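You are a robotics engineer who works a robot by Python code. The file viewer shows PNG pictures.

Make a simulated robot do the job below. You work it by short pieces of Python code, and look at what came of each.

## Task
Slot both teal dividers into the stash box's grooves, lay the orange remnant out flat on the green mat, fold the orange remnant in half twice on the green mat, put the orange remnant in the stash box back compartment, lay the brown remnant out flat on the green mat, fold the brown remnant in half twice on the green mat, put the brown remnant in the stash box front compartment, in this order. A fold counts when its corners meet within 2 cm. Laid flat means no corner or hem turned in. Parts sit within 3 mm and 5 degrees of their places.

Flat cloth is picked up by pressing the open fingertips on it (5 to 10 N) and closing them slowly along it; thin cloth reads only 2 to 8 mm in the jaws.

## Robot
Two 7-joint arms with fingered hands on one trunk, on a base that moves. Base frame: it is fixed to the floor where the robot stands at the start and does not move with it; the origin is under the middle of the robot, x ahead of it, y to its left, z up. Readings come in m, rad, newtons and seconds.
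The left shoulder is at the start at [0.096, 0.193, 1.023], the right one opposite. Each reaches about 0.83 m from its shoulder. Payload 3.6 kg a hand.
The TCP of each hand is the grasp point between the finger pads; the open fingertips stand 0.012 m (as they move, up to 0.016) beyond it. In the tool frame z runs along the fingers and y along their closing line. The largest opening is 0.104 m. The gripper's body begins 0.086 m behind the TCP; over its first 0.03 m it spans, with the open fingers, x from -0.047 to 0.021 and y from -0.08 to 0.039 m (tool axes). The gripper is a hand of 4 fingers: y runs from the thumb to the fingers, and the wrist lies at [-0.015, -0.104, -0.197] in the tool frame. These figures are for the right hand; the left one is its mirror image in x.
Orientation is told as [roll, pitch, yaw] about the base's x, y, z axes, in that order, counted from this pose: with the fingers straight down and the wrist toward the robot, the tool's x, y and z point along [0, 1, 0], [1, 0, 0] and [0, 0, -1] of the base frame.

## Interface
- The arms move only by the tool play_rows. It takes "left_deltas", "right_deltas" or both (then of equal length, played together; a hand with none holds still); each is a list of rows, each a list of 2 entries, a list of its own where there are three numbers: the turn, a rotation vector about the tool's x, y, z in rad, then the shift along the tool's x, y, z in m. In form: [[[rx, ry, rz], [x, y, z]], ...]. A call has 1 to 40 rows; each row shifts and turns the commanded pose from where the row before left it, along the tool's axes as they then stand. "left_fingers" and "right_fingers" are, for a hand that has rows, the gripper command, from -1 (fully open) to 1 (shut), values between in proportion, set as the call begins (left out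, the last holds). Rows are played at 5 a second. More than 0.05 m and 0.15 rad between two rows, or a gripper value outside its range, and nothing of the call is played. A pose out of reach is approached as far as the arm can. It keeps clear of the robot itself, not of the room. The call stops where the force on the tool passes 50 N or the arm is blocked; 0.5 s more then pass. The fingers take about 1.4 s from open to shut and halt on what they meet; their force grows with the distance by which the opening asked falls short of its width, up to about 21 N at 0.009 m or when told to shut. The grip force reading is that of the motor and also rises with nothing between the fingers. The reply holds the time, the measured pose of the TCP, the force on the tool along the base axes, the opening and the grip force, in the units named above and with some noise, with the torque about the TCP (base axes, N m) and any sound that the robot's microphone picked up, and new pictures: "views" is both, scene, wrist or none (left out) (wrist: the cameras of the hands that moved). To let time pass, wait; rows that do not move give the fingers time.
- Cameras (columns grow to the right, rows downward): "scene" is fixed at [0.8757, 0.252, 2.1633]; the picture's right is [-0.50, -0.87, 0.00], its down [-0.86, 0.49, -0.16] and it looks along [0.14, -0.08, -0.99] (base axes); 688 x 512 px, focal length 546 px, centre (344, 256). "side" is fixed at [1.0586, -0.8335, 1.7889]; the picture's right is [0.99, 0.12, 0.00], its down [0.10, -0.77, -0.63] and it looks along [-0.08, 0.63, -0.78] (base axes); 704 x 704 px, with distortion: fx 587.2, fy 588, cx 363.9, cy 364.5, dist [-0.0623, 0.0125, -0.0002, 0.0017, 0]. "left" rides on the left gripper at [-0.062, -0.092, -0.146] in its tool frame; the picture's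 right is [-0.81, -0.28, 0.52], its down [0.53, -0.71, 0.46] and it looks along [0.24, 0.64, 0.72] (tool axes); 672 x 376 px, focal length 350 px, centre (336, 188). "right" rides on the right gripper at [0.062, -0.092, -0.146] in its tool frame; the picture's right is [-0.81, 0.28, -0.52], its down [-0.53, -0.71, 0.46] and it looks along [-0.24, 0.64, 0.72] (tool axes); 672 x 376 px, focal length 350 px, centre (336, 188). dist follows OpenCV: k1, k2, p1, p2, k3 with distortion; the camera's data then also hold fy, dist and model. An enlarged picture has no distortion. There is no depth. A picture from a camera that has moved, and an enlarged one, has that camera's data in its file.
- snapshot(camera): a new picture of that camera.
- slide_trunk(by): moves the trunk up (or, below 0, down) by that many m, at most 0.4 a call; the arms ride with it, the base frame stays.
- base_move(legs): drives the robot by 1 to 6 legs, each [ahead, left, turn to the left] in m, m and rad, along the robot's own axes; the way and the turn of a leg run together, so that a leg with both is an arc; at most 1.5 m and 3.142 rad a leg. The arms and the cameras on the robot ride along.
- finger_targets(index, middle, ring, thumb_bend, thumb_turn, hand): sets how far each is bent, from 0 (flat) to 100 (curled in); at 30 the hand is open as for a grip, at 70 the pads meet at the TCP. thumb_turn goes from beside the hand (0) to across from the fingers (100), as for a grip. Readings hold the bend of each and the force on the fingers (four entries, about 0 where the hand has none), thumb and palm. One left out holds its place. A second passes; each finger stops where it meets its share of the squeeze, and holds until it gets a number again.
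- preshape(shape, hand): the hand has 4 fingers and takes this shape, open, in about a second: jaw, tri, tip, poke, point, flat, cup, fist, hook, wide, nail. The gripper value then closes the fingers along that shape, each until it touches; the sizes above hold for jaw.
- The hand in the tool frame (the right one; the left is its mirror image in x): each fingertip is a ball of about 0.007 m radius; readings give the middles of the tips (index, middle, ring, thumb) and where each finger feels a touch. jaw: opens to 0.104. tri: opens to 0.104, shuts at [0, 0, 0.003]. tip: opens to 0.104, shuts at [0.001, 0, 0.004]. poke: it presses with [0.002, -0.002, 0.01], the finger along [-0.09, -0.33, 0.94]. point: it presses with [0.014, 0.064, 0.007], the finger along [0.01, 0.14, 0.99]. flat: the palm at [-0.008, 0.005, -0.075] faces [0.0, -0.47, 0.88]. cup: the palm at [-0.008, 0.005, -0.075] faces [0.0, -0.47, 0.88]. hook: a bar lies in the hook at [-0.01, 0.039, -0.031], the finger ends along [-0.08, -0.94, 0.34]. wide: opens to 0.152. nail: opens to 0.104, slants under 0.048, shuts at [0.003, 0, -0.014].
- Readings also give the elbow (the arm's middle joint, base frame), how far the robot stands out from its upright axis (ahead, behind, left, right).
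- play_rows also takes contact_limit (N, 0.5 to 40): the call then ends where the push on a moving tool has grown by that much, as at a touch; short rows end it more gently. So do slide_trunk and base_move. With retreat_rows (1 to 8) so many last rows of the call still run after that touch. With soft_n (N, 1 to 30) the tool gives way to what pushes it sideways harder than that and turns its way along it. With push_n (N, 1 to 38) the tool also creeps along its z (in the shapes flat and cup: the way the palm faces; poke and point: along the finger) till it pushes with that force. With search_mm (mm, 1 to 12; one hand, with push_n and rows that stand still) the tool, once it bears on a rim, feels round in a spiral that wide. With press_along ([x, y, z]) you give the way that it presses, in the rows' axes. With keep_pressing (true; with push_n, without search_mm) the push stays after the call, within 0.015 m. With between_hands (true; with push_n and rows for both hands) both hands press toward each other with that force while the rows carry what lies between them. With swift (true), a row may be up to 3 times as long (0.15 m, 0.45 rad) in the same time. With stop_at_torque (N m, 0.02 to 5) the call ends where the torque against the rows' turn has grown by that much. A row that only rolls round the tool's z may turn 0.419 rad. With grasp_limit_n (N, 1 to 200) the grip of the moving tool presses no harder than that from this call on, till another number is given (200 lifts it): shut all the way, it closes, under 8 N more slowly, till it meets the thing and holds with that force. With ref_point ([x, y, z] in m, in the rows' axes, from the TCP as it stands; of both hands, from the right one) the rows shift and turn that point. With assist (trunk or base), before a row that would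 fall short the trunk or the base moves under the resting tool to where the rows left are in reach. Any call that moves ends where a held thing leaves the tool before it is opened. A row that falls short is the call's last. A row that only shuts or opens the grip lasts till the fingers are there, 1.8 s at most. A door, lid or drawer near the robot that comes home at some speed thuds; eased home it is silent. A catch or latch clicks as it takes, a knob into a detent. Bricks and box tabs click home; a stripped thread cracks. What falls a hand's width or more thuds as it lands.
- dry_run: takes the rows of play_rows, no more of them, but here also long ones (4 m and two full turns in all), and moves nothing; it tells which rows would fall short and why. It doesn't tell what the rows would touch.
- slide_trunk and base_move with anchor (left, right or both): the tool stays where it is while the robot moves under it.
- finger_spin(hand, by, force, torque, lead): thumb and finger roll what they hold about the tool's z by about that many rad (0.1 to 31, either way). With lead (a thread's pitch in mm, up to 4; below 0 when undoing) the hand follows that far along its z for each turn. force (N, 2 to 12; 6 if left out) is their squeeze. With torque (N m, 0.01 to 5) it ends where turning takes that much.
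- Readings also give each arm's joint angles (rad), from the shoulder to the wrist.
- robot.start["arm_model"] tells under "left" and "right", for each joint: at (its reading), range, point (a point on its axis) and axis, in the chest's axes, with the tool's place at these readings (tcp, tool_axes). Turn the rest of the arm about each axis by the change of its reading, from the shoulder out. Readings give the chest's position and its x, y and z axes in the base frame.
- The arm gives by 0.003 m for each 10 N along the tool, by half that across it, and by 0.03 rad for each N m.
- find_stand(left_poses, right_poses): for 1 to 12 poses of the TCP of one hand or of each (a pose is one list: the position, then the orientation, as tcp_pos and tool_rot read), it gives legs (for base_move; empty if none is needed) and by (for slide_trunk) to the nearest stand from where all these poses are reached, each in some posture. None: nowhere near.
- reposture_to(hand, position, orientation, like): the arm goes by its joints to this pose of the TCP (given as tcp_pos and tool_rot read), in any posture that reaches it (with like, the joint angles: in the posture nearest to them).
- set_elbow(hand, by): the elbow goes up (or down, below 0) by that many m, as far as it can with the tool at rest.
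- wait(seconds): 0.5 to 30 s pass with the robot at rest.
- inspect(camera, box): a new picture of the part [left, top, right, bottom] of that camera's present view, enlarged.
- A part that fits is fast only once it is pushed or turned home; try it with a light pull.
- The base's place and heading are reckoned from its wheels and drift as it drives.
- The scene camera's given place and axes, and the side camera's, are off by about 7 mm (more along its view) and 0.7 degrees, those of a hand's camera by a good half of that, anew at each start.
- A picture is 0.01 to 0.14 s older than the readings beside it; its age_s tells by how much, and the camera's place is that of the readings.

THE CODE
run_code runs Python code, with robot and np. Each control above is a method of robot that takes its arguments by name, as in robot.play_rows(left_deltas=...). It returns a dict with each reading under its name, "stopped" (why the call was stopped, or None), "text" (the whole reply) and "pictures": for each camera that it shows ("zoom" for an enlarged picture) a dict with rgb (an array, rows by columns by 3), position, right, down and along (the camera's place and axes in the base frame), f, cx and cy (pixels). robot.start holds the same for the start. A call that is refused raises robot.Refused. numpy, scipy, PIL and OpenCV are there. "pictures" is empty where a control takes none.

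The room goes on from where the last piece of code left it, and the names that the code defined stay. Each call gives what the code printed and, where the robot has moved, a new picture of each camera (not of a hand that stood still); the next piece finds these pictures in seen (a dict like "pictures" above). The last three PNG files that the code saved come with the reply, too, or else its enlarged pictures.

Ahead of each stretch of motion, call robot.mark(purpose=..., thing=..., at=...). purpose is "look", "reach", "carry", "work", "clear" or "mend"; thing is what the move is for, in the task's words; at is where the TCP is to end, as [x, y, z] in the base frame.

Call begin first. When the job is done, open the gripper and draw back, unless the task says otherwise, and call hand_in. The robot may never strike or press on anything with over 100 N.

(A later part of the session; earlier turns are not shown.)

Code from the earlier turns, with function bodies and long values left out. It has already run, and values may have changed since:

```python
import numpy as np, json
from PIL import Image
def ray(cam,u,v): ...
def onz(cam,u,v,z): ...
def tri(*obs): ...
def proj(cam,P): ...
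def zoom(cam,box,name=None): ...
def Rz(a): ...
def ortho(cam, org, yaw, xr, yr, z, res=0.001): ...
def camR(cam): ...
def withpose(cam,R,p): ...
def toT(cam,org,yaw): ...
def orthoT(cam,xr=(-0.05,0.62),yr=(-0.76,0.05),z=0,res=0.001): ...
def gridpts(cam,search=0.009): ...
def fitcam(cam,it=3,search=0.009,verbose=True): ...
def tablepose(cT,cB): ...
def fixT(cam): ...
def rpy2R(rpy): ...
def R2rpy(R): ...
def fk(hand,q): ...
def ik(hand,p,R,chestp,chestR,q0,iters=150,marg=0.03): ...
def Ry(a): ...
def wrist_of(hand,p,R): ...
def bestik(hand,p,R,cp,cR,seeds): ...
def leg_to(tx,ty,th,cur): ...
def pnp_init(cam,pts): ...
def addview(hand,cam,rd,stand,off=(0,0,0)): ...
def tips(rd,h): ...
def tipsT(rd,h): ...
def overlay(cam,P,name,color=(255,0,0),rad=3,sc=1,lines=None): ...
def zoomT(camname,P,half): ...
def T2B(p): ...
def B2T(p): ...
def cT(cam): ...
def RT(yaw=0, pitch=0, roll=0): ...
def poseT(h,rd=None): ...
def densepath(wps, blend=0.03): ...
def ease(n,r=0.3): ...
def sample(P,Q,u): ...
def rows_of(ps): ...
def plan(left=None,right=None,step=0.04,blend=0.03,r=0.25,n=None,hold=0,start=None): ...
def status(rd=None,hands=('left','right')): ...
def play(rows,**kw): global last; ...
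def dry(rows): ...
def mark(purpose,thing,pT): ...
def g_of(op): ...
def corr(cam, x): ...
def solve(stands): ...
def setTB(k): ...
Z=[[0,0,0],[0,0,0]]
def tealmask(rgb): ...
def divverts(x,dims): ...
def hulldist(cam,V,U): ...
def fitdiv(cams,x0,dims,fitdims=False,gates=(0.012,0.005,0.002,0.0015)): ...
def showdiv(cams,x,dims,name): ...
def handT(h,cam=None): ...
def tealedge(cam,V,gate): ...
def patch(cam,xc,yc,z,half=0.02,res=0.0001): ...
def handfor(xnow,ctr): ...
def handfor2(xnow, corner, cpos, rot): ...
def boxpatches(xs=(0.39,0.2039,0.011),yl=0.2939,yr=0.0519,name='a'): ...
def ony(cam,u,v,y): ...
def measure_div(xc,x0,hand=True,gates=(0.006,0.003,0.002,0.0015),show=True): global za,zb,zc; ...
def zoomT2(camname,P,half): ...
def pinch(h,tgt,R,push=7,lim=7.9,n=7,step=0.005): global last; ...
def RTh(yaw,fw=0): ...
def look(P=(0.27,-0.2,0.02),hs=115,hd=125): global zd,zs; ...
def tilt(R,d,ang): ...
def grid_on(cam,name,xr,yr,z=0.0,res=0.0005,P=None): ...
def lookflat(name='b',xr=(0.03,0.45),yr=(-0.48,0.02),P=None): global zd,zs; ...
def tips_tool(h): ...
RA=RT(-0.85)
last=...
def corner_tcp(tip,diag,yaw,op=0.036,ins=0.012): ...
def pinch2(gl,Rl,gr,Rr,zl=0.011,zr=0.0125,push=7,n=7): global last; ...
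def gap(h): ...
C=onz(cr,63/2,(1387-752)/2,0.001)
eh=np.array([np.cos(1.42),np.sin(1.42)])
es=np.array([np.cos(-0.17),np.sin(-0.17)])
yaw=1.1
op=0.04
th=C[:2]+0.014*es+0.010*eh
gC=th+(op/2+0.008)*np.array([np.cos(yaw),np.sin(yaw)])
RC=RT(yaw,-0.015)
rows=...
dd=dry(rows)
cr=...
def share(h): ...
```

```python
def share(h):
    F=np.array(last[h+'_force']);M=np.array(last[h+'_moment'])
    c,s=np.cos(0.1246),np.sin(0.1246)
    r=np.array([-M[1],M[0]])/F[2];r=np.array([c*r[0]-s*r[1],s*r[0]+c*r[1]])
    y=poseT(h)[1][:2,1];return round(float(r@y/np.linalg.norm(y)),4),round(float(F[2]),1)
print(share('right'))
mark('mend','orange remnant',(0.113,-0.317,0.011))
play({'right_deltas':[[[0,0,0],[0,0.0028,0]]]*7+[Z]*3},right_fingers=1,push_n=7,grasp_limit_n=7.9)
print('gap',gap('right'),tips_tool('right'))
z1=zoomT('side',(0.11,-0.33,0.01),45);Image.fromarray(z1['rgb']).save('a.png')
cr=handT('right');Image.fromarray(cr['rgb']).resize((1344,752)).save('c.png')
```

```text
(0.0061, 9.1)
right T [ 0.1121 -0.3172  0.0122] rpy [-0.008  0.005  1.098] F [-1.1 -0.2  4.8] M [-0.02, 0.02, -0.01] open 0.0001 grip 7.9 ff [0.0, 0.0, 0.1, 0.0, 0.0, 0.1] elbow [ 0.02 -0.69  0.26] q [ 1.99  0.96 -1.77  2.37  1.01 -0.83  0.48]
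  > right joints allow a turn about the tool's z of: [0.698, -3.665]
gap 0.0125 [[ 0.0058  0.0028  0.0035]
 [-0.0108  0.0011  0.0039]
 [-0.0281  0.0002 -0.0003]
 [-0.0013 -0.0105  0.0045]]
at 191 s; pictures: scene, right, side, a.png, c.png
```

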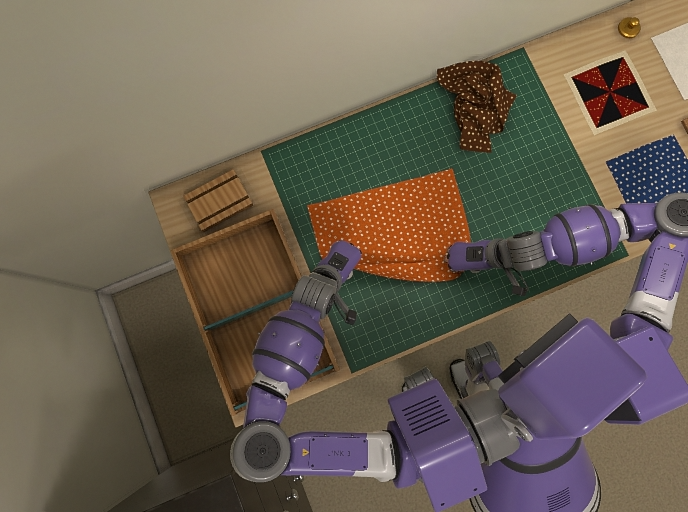

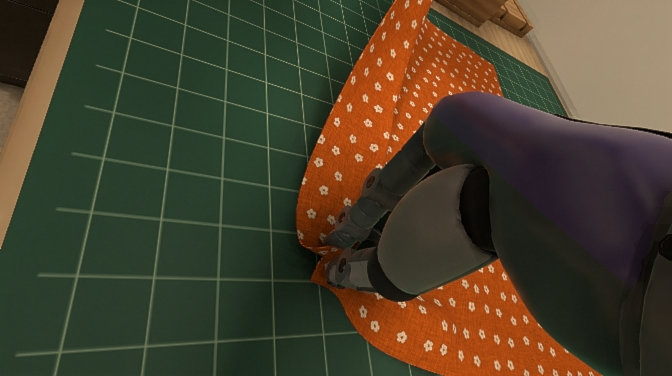

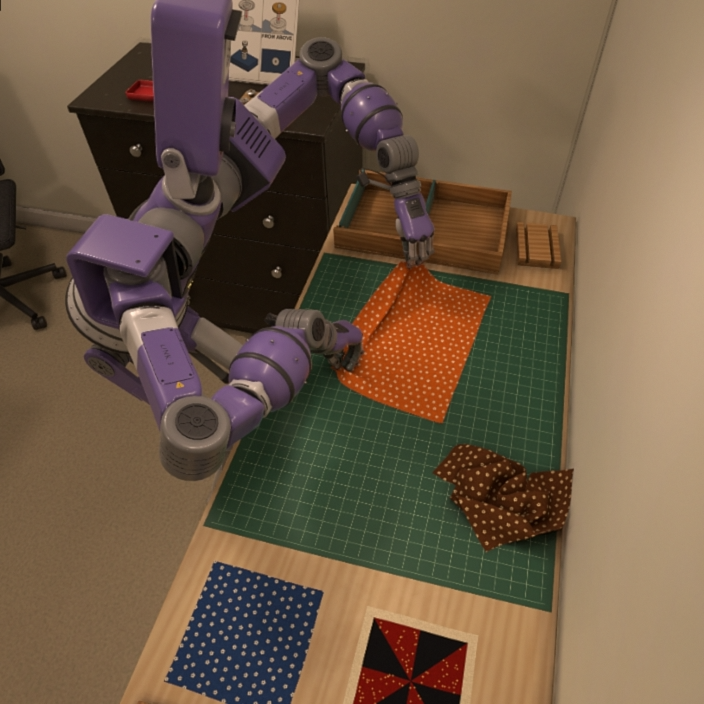

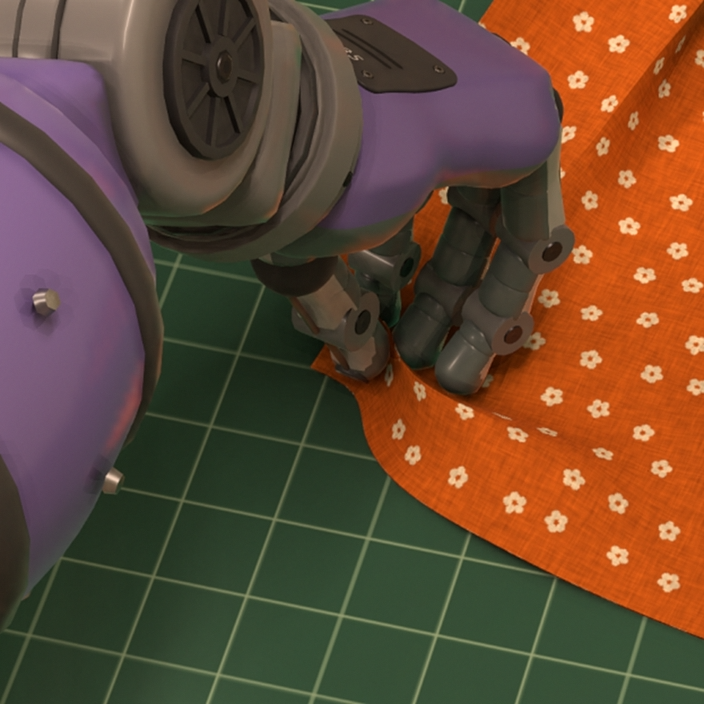

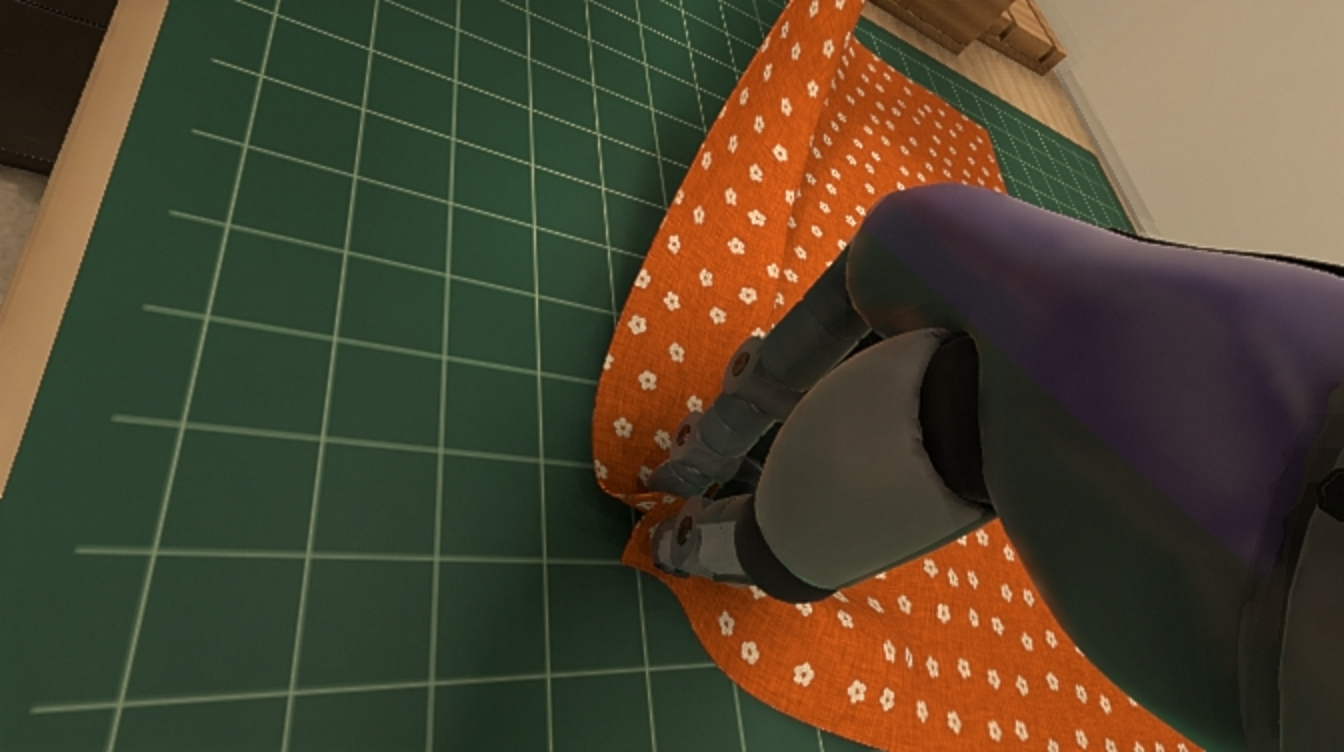

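```python
mark('work','orange remnant',(0.225,-0.358,0.105))
rows=plan(left=[((0.215,-0.052,0.10),RT(-0.9)),((0.262,-0.053,0.105),RT(-0.9))],
          right=[((0.116,-0.322,0.04),RT(1.1)),((0.16,-0.345,0.092),RT(1.0)),((0.225,-0.356,0.105),RT(0.9))],step=0.02,blend=0.02)
dd=dry(rows)
if 'every row' in dd['text']:
    play(rows,grasp_limit_n=12)
    print(gap('left'),gap('right'))
    lookflat('b',(0.03,0.45),(-0.5,0.0))
    cl=handT('left');cr=handT('right')
    Image.fromarray(np.vstack([cl['rgb'],cr['rgb']])).resize((1344,1504)).save('c.png')
```

```text
11 rows: every row is in reach
left fingertips at the last pose, as now bent (base frame): [[1.089, 0.148, 0.921], [1.1, 0.163, 0.921], [1.112, 0.174, 0.925], [1.086, 0.163, 0.923]]
right fingertips at the last pose, as now bent (base frame): [[1.01, -0.124, 0.919], [1.02, -0.138, 0.919], [1.032, -0.15, 0.923], [1.006, -0.138, 0.919]]
left T [ 0.2596 -0.0548  0.1054] rpy [-0.002 -0.005 -0.9  ] F [ 0.8 -3.3 -0.2] M [-0.02, 0.02, 0.01] open 0.0 grip 12.3 ff [0.1, 0.1, 0.0, 0.0, 0.0, 0.0] elbow [-0.03  0.19  0.38] q [-0.44  2.11  0.83  1.84  2.03 -0.66 -0.36]
right T [ 0.2263 -0.3551  0.1023] rpy [0.008 0.002 0.904] F [ 1.3  3.  -0.8] M [0.05, 0.01, 0.01] open 0.0001 grip 11.3 ff [0.1, 0.0, 0.0, 0.1, 0.0, 0.0] elbow [ 0.02 -0.69  0.31] q [ 2.2   0.95 -1.64  2.05  1.46 -0.91  0.25]
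  > left joints allow a turn about the tool's z of: [1.745, -0.175]
  > right joints allow a turn about the tool's z of: [2.618, -3.142]
0.0097 0.0101
at 194 s; pictures: scene, right, left, side, b.png, a.png, c.png
```

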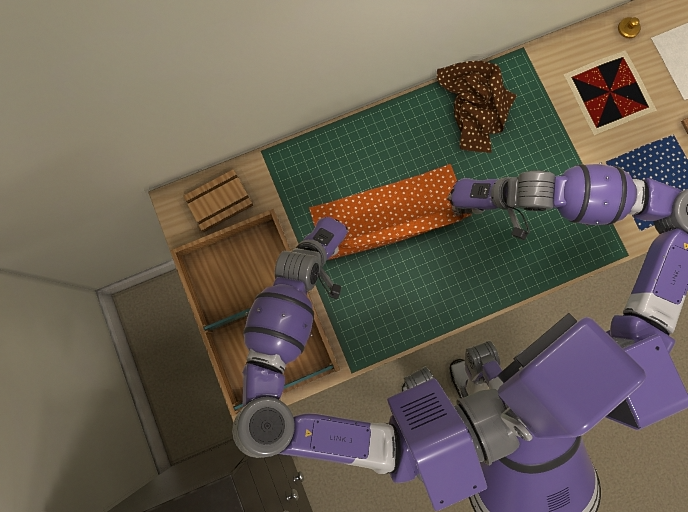

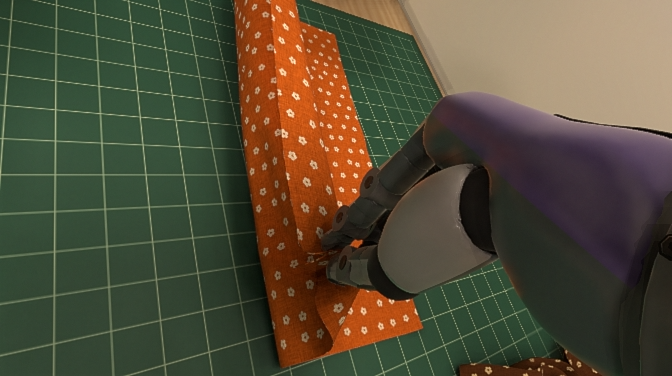

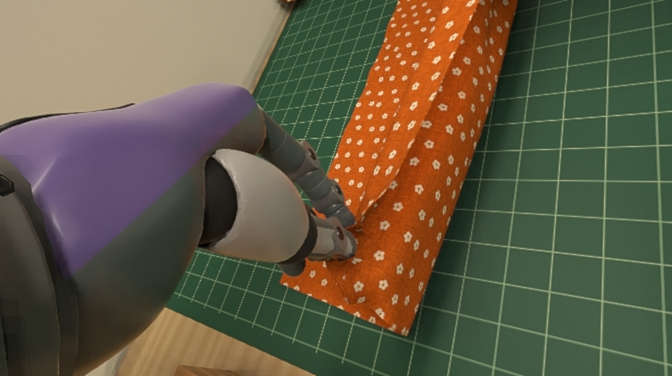

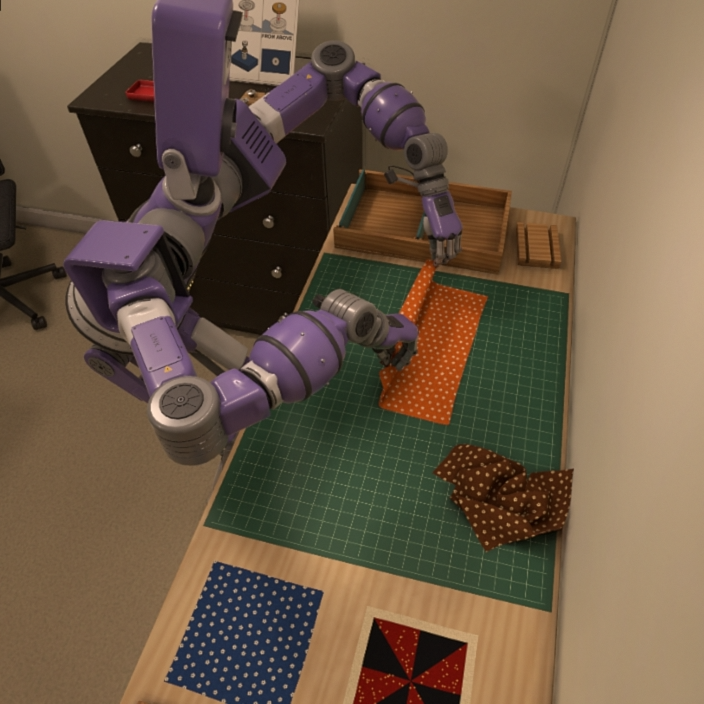

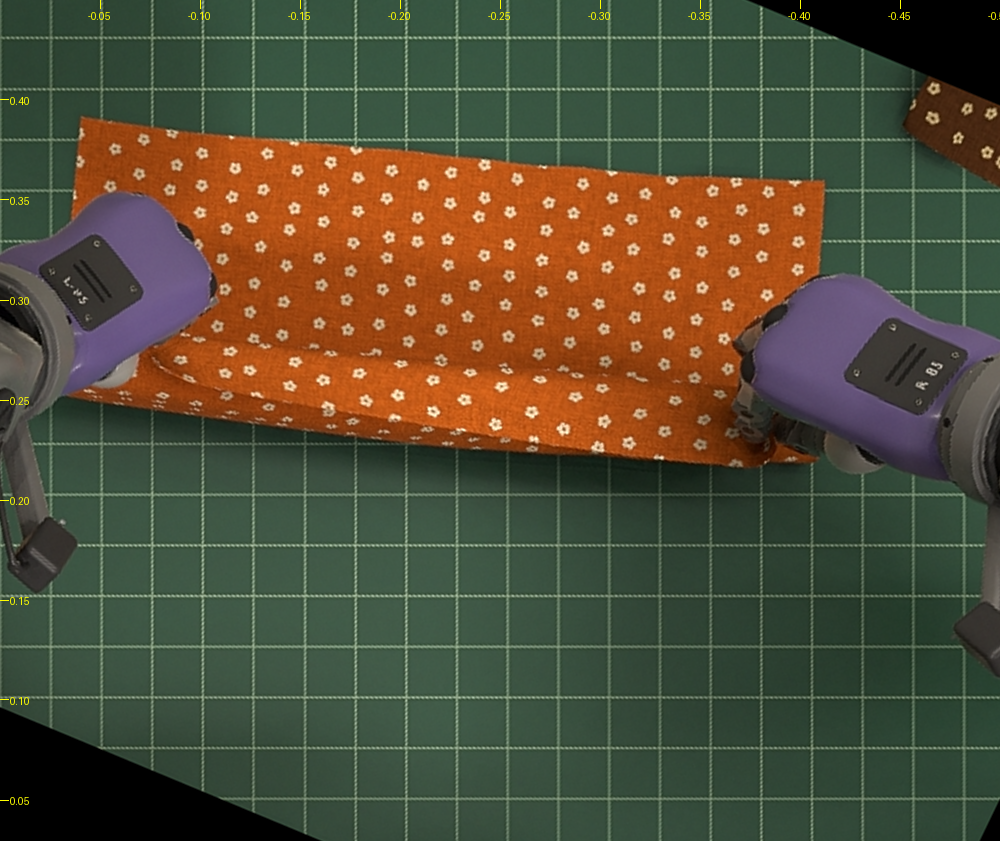

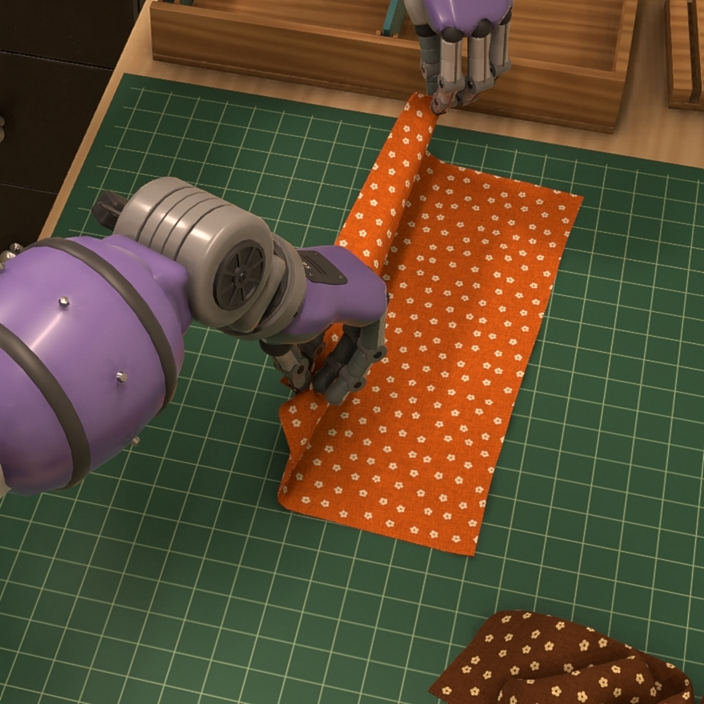

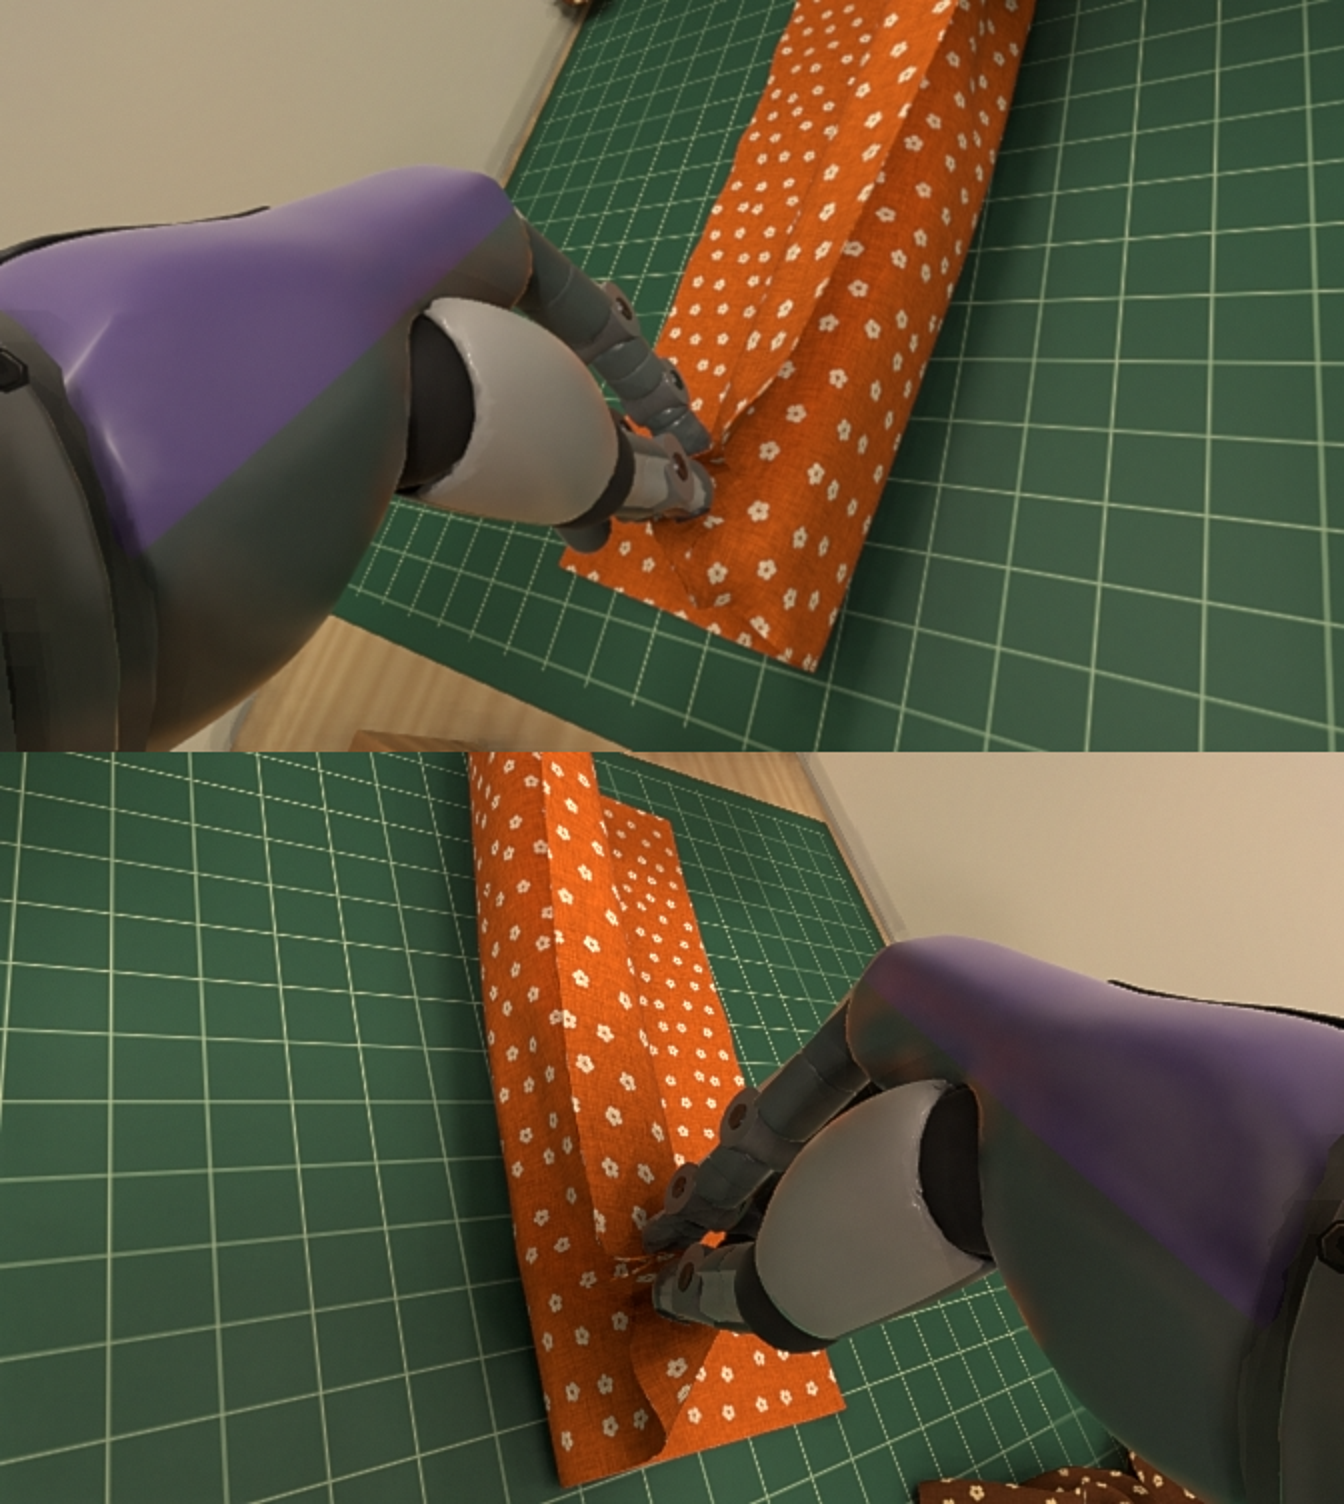

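```python
eh=np.array([0.086,0.996,0]);es=np.array([0.996,-0.086,0]);mid=np.array([0.375,-0.226,0])
def pair(s,z,lat=0.004,half=0.146):
    c=mid+s*es+lat*eh+[0,0,z];return c+half*eh,c-half*eh
for tl in (0.6,0.5,0.4,0.3):
    Rl=tilt(RT(-0.9),-es[:2],tl);Rr=tilt(RT(0.85),-es[:2],tl)
    Rl2=tilt(RT(-0.9),-es[:2],tl*0.6);Rr2=tilt(RT(0.87),-es[:2],tl*0.6)
    a=pair(-0.072,0.074,0.005);b=pair(-0.044,0.028)
    rows=plan(left=[(a[0],Rl2),(b[0],Rl)],right=[(a[1],Rr2),(b[1],Rr)],step=0.018,blend=0.03)
    dd=dry(rows)
    if 'every row' in dd['text']: break
print(tl,b)
```

```text
14 rows: left hand would fall short: row 11, 12, 13, 14 (row 11: joint 2 at its end (1 is at the shoulder); short by 0.012 m and 0.052 rad; the last pose is in reach with the trunk moved by -0.05 m; with assist the robot looks for a place from which the rows are in reach)
left fingertips at the last pose, as now bent (base frame): [[1.166, 0.121, 0.841], [1.177, 0.138, 0.836], [1.19, 0.148, 0.834], [1.166, 0.134, 0.846]]
right fingertips at the last pose, as now bent (base frame): [[1.098, -0.143, 0.848], [1.108, -0.157, 0.839], [1.118, -0.171, 0.836], [1.097, -0.156, 0.848]]
12 rows: left hand would fall short: row 10, 11, 12 (row 10: joint 2 at its end (1 is at the shoulder); short by 0.008 m and 0.035 rad; another posture of the arm reaches the last pose; with assist the robot looks for a place from which the rows are in reach)
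left fingertips at the last pose, as now bent (base frame): [[1.166, 0.121, 0.841], [1.177, 0.138, 0.837], [1.191, 0.147, 0.836], [1.165, 0.134, 0.846]]
right fingertips at the last pose, as now bent (base frame): [[1.098, -0.143, 0.848], [1.109, -0.157, 0.839], [1.119, -0.171, 0.838], [1.097, -0.156, 0.848]]
10 rows: left hand would fall short: row 10 (row 10: joint 2 at its end (1 is at the shoulder); short by 0.006 m and 0.017 rad; another posture of the arm reaches the last pose; with assist the robot looks for a place from which the rows are in reach)
left fingertips at the last pose, as now bent (base frame): [[1.167, 0.12, 0.842], [1.178, 0.137, 0.838], [1.192, 0.147, 0.838], [1.166, 0.134, 0.846]]
right fingertips at the last pose, as now bent (base frame): [[1.098, -0.143, 0.847], [1.11, -0.158, 0.84], [1.12, -0.171, 0.84], [1.097, -0.156, 0.848]]
9 rows: every row is in reach
left fingertips at the last pose, as now bent (base frame): [[1.168, 0.12, 0.842], [1.179, 0.137, 0.839], [1.193, 0.147, 0.84], [1.166, 0.134, 0.845]]
right fingertips at the last pose, as now bent (base frame): [[1.098, -0.143, 0.846], [1.11, -0.158, 0.841], [1.12, -0.171, 0.842], [1.097, -0.157, 0.847]]
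0.3 (array([ 0.3441, -0.0728,  0.028 ]), array([ 0.319 , -0.3636,  0.028 ]))
at 194 s; pictures: scene, side
```

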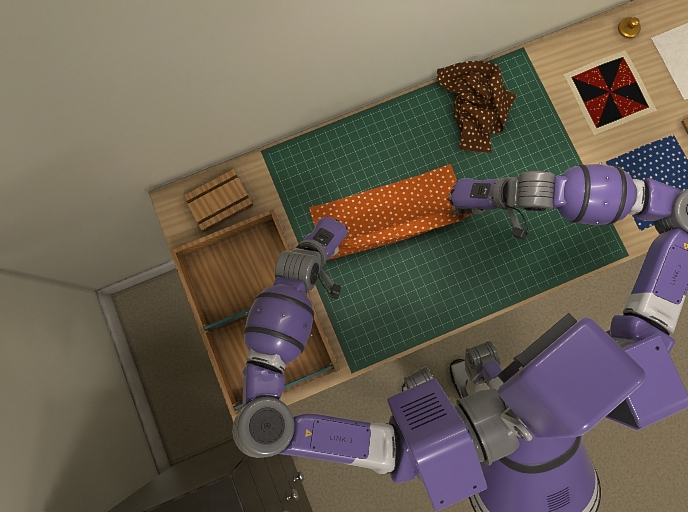

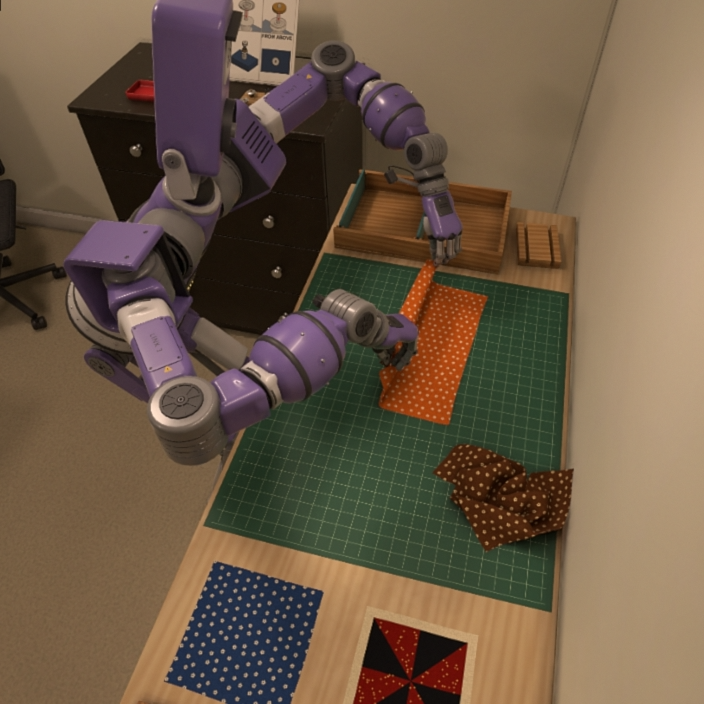

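```python
for yw,dr,tl in ((-0.9,(-1,-0.25),0.55),(-1.15,(-1,0),0.5),(-1.15,(-1,-0.3),0.55),(-0.7,(-1,-0.3),0.55),(-0.9,(-1,-0.5),0.6)):
    Rl=tilt(RT(yw),dr,tl);Rl2=tilt(RT((yw-0.9)/2),dr,tl*0.6)
    rows=plan(left=[(a[0],Rl2),(b[0],Rl)],step=0.018,blend=0.03)
    d=robot.dry_run(**rows);print(yw,dr,tl,d['text'].split('\n')[0][:200])
```

```text
-0.9 (-1, -0.25) 0.55 left hand would fall short: row 11, 12, 13 (row 11: joint 2 at its end (1 is at the shoulder); short by 0.009 m and 0.035 rad; another posture of the arm reaches the last pose; with assist the robot l
-1.15 (-1, 0) 0.5 left hand would fall short: row 10, 11, 12, 13 (row 10: joint 2 at its end (1 is at the shoulder); short by 0.009 m and 0.035 rad; the last pose is in reach with the trunk moved by -0.1 m; with assist
-1.15 (-1, -0.3) 0.55 left hand would fall short: row 11, 12, 13 (row 11: joint 2 at its end (1 is at the shoulder); short by 0.011 m and 0.052 rad; the last pose is in reach with the trunk moved by -0.1 m; with assist the
-0.7 (-1, -0.3) 0.55 left hand would fall short: row 13 (row 13: joint 1, 2 at its end (1 is at the shoulder); short by 0.005 m and 0.017 rad; another posture of the arm reaches the last pose; with assist the robot looks 
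-0.9 (-1, -0.5) 0.6 left hand would fall short: row 12, 13, 14 (row 12: joint 2 at its end (1 is at the shoulder); short by 0.009 m and 0.035 rad; the last pose is in reach with the trunk moved by -0.05 m; with assist th
at 194 s; pictures: scene, side
```

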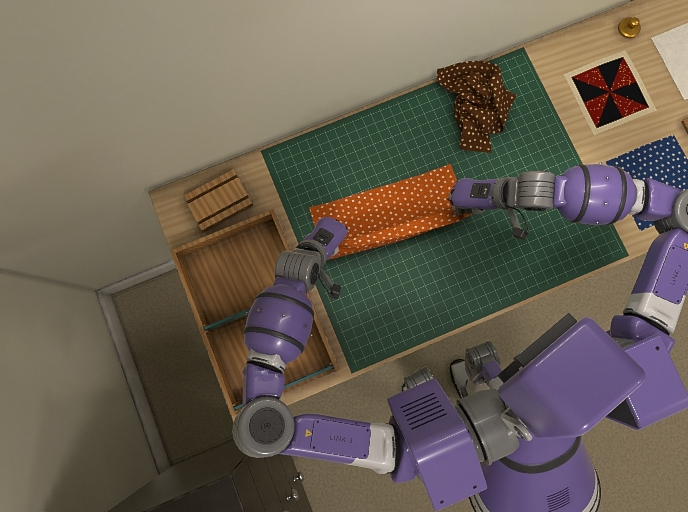

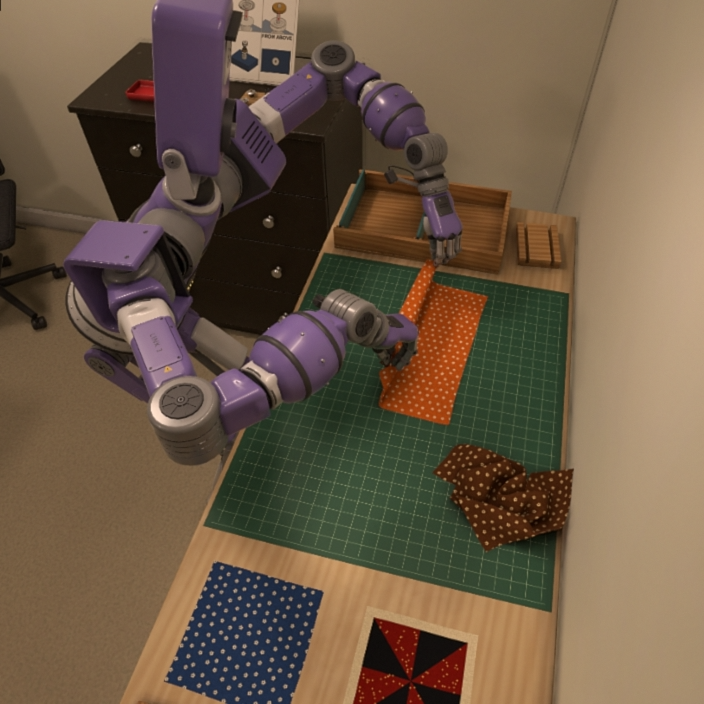

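```python
for yw,dr,tl in ((-0.75,(-1,-0.15),0.47),(-0.7,(-1,-0.2),0.45),(-0.7,(-1,-0.2),0.4)):
    Rl=tilt(RT(yw),dr,tl);Rl2=tilt(RT((yw-0.9)/2),dr,tl*0.6)
    Rr=tilt(RT(0.85),-es[:2],0.55);Rr2=tilt(RT(0.87),-es[:2],0.33)
    rows=plan(left=[(a[0],Rl2),(b[0],Rl)],right=[(a[1],Rr2),(b[1],Rr)],step=0.02,blend=0.03)
    dd=robot.dry_run(**rows)
    if 'every row' in dd['text']: break
print(yw,tl,dd['text'][:60])
if 'every row' in dd['text']:
    mark('work','orange remnant',b[1])
    play(rows)
    print(gap('left'),gap('right'))
    lookflat('b',(0.15,0.45),(-0.5,0.0))
    cl=handT('left');cr=handT('right')
    Image.fromarray(np.vstack([cl['rgb'],cr['rgb']])).resize((1344,1504)).save('c.png')
```

```text
-0.7 0.45 every row is in reach
left fingertips at the last pose, as n
left T [ 0.3465 -0.0705  0.0265] rpy [-0.359  0.279 -0.752] F [ 0.4 -0.7 -0.2] M [-0.05, 0.01, 0.02] open 0.0 grip 12.2 ff [0.0, 0.1, 0.0, 0.0, 0.0, 0.0] elbow [0.09 0.08 0.29] q [-1.02  2.56  1.28  0.9   2.22 -1.16 -0.44]
right T [ 0.3181 -0.3659  0.029 ] rpy [0.448 0.312 0.916] F [-0.5 -0.3 -0.1] M [-0.01, 0.01, 0.01] open 0.0001 grip 12.0 ff [0.0, 0.0, 0.0, 0.1, 0.0, 0.0] elbow [ 0.1  -0.57  0.26] q [ 2.    0.48 -1.59  0.95  2.03 -1.29 -0.32]
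  > left joints allow a turn about the tool's z of: [0.0, -0.873]
  > right joints allow a turn about the tool's z of: [2.094, -0.349]
0.0102 0.0092
at 197 s; pictures: scene, right, left, side, b.png, a.png, c.png
```

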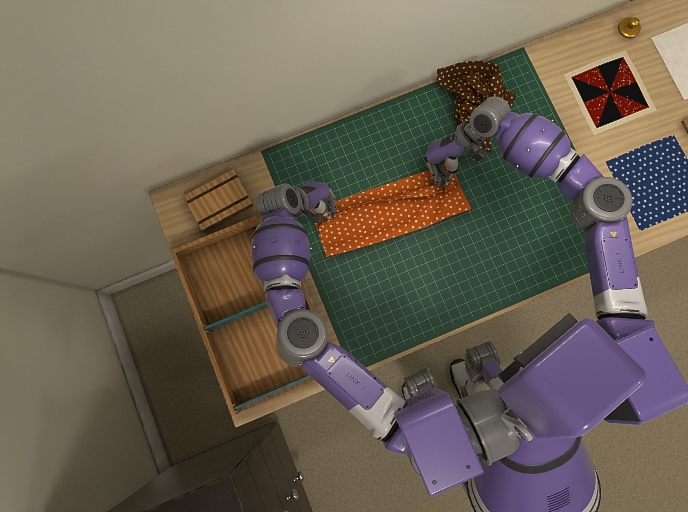

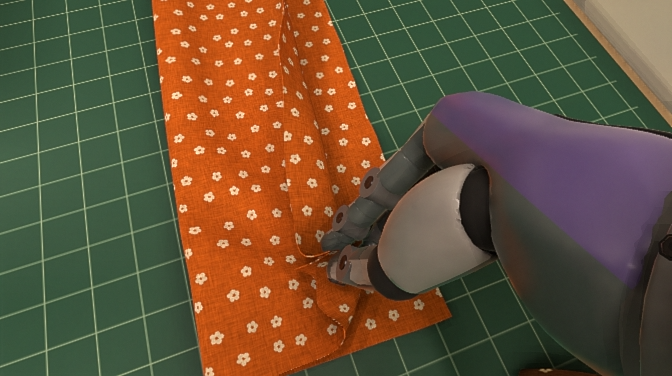

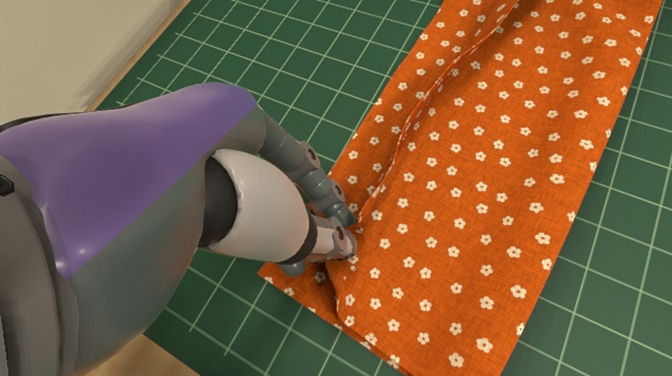

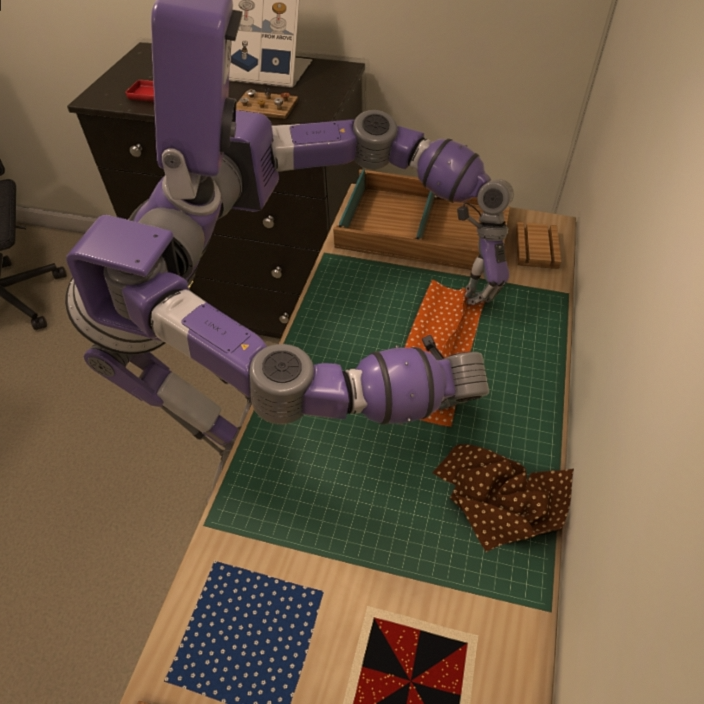

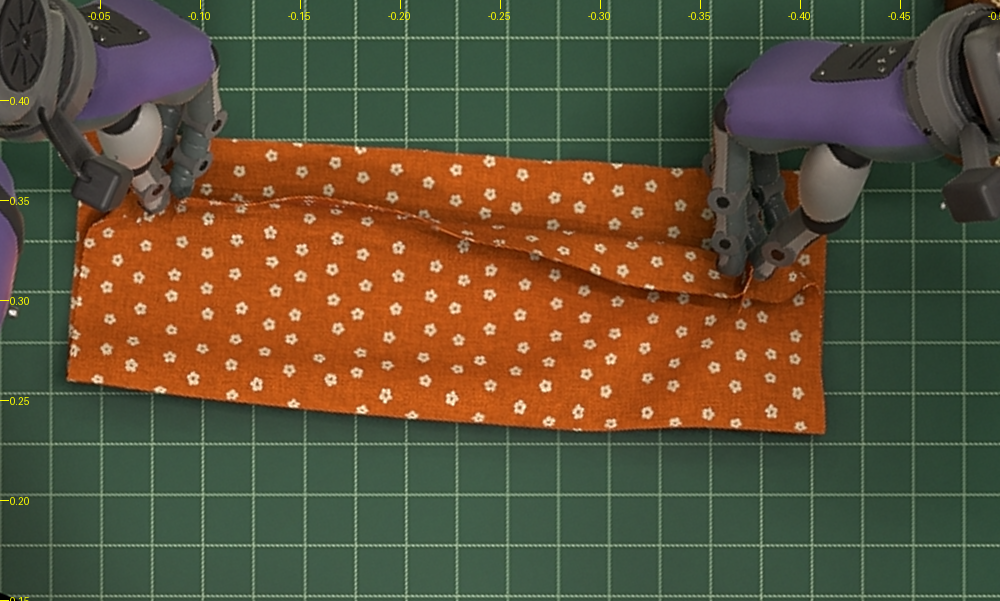

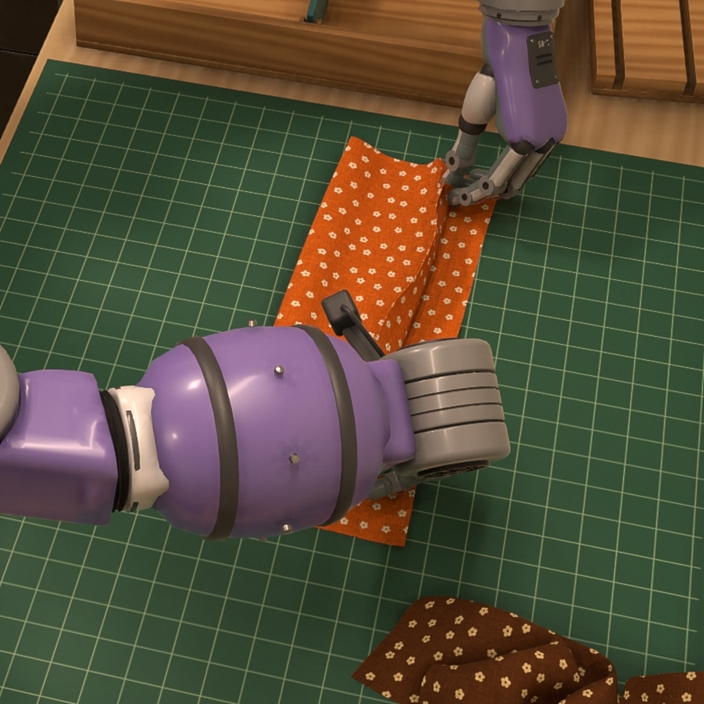

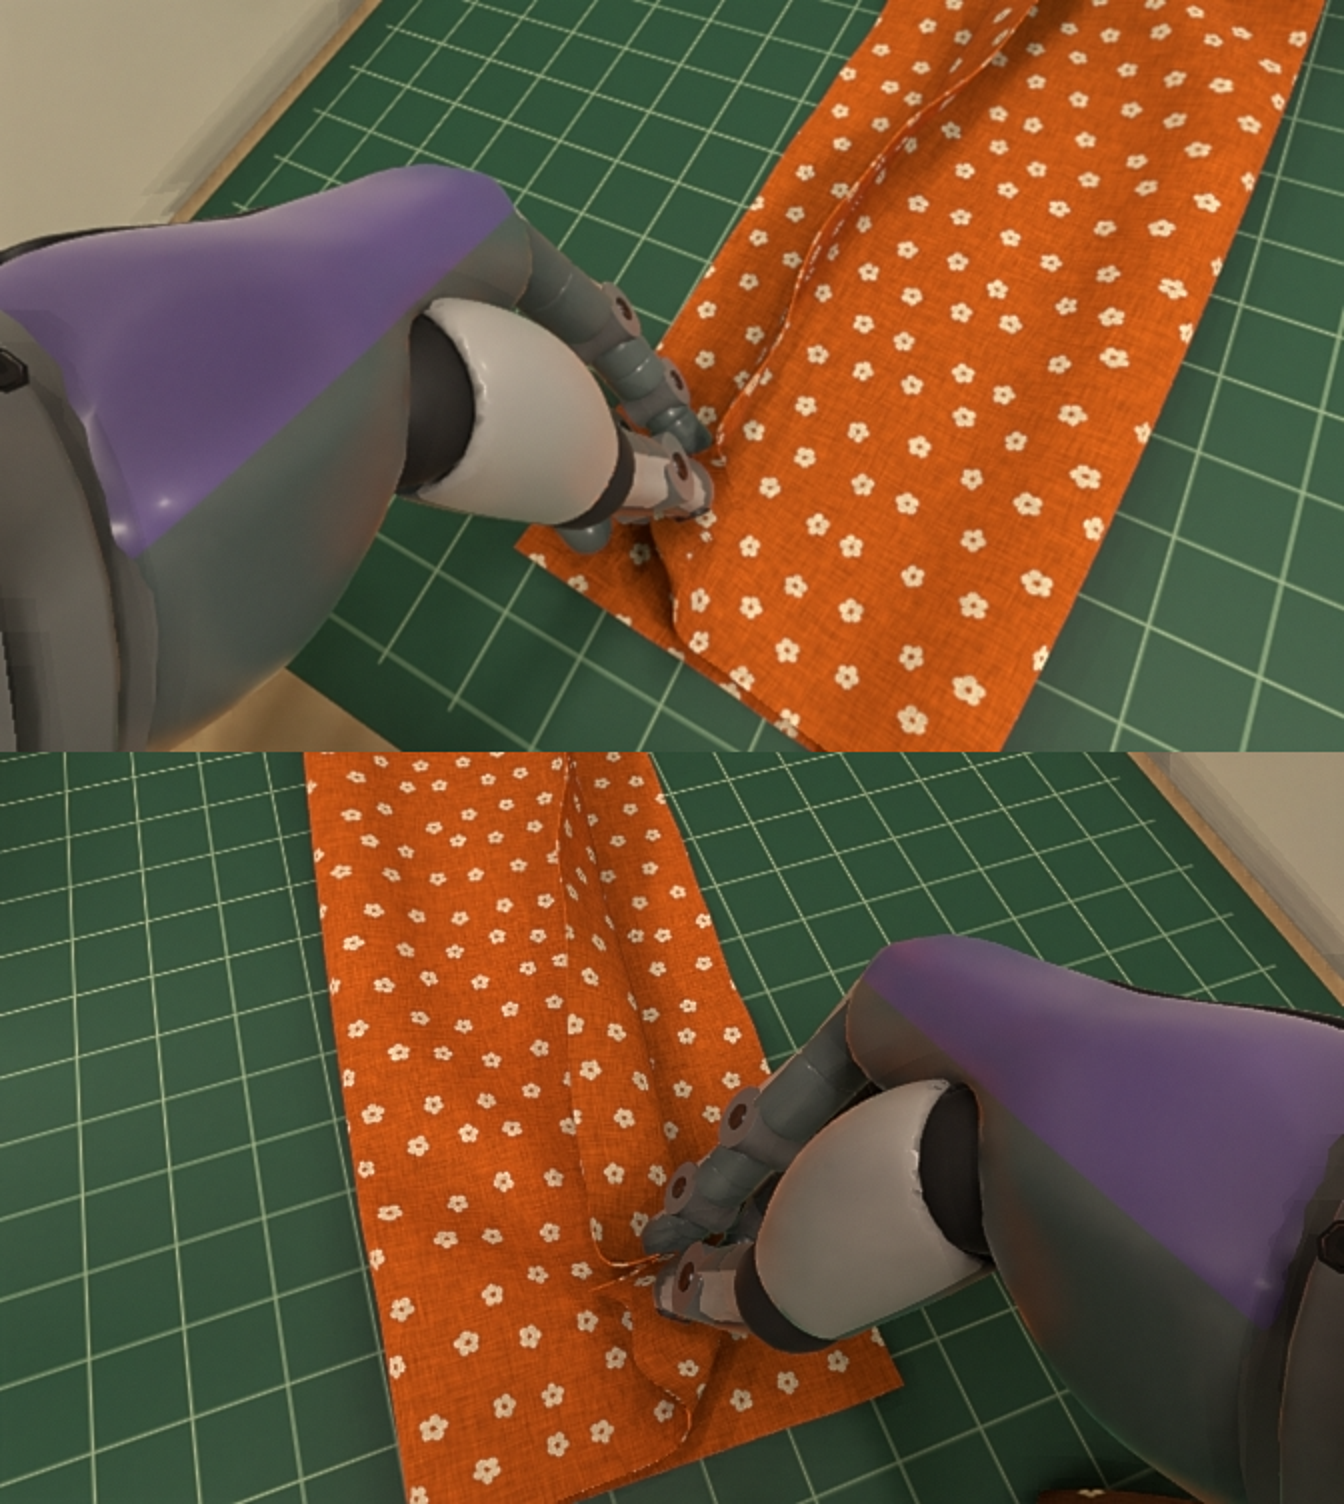

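```python
pl,Rl=poseT('left');pr,Rr=poseT('right')
mark('clear','orange remnant',pr+[0,-0.005,0.06])
play(plan(left=[(pl+[-0.002,0,0.004],Rl)],right=[(pr+[0.002,0,0.004],Rr)],n=3,r=0),left_fingers=g_of(0.04),right_fingers=g_of(0.04))
cl=handT('left');cr=handT('right')
Image.fromarray(np.vstack([cl['rgb'],cr['rgb']])).resize((1344,1504)).save('d.png')
rows=plan(left=[(pl+[0,0.002,0.035],tilt(RT(-0.7),(-1,-0.2),0.35)),(pl+[0,0.005,0.06],tilt(RT(-0.75),(-1,-0.2),0.15))],right=[(pr+[0.008,-0.002,0.035],tilt(RT(0.85),(-1,0),0.45)),(pr+[0.008,-0.005,0.06],tilt(RT(0.85),(-1,0),0.25))],step=0.025,blend=0.02)
dd=dry(rows)
if 'every row' in dd['text']:
    play(rows)
    lookflat('b',(0.15,0.45),(-0.5,0.0))
    cl=handT('left');cr=handT('right')
    Image.fromarray(np.vstack([cl['rgb'],cr['rgb']])).resize((1344,1504)).save('c.png')
```

```text
left T [ 0.3452 -0.0703  0.0311] rpy [-0.356  0.28  -0.752] F [0.1 0.  0.1] M [0.02, 0.03, 0.03] open 0.0395 grip 0.1 ff [0.0, 0.0, 0.0, 0.0, 0.1, 0.0] elbow [0.09 0.08 0.29] q [-1.01  2.55  1.28  0.92  2.22 -1.15 -0.43]
right T [ 0.3222 -0.3656  0.0328] rpy [0.457 0.314 0.919] F [ 0.2 -0.1  0.4] M [0.0, 0.01, 0.0] open 0.0381 grip 0.0 ff [0.0, 0.0, 0.0, 0.1, 0.0, 0.0] elbow [ 0.11 -0.57  0.27] q [ 2.01  0.46 -1.58  0.92  2.04 -1.31 -0.33]
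  > left joints allow a turn about the tool's z of: [0.0, -0.873]
  > right joints allow a turn about the tool's z of: [2.094, -0.349]
6 rows: every row is in reach
left fingertips at the last pose, as now bent (base frame): [[1.179, 0.117, 0.901], [1.192, 0.128, 0.899], [1.205, 0.139, 0.901], [1.148, 0.163, 0.907]]
right fingertips at the last pose, as now bent (base frame): [[1.123, -0.134, 0.902], [1.134, -0.146, 0.899], [1.146, -0.158, 0.899], [1.087, -0.175, 0.911]]
left T [ 0.3443 -0.0662  0.0874] rpy [-0.123  0.088 -0.745] F [ 0.  -0.2  0.1] M [0.03, -0.02, -0.01] open 0.0402 grip 0.0 ff [0.0, 0.0, 0.0, 0.1, 0.0, 0.0] elbow [0.05 0.14 0.33] q [-0.84  2.33  1.26  1.36  2.   -0.91 -0.3 ]
right T [ 0.3259 -0.3679  0.0896] rpy [0.19  0.163 0.866] F [ 0.6  0.6 -0.5] M [0.03, 0.03, -0.05] open 0.0396 grip 0.0 ff [0.0, 0.0, 0.0, 0.0, 0.1, 0.0] elbow [ 0.08 -0.62  0.3 ] q [ 2.15  0.66 -1.62  1.36  1.86 -1.09 -0.15]
  > left joints allow a turn about the tool's z of: [0.698, -1.396]
  > right joints allow a turn about the tool's z of: [2.618, -0.873]
at 200 s; pictures: scene, right, left, side, b.png, a.png, c.png
```

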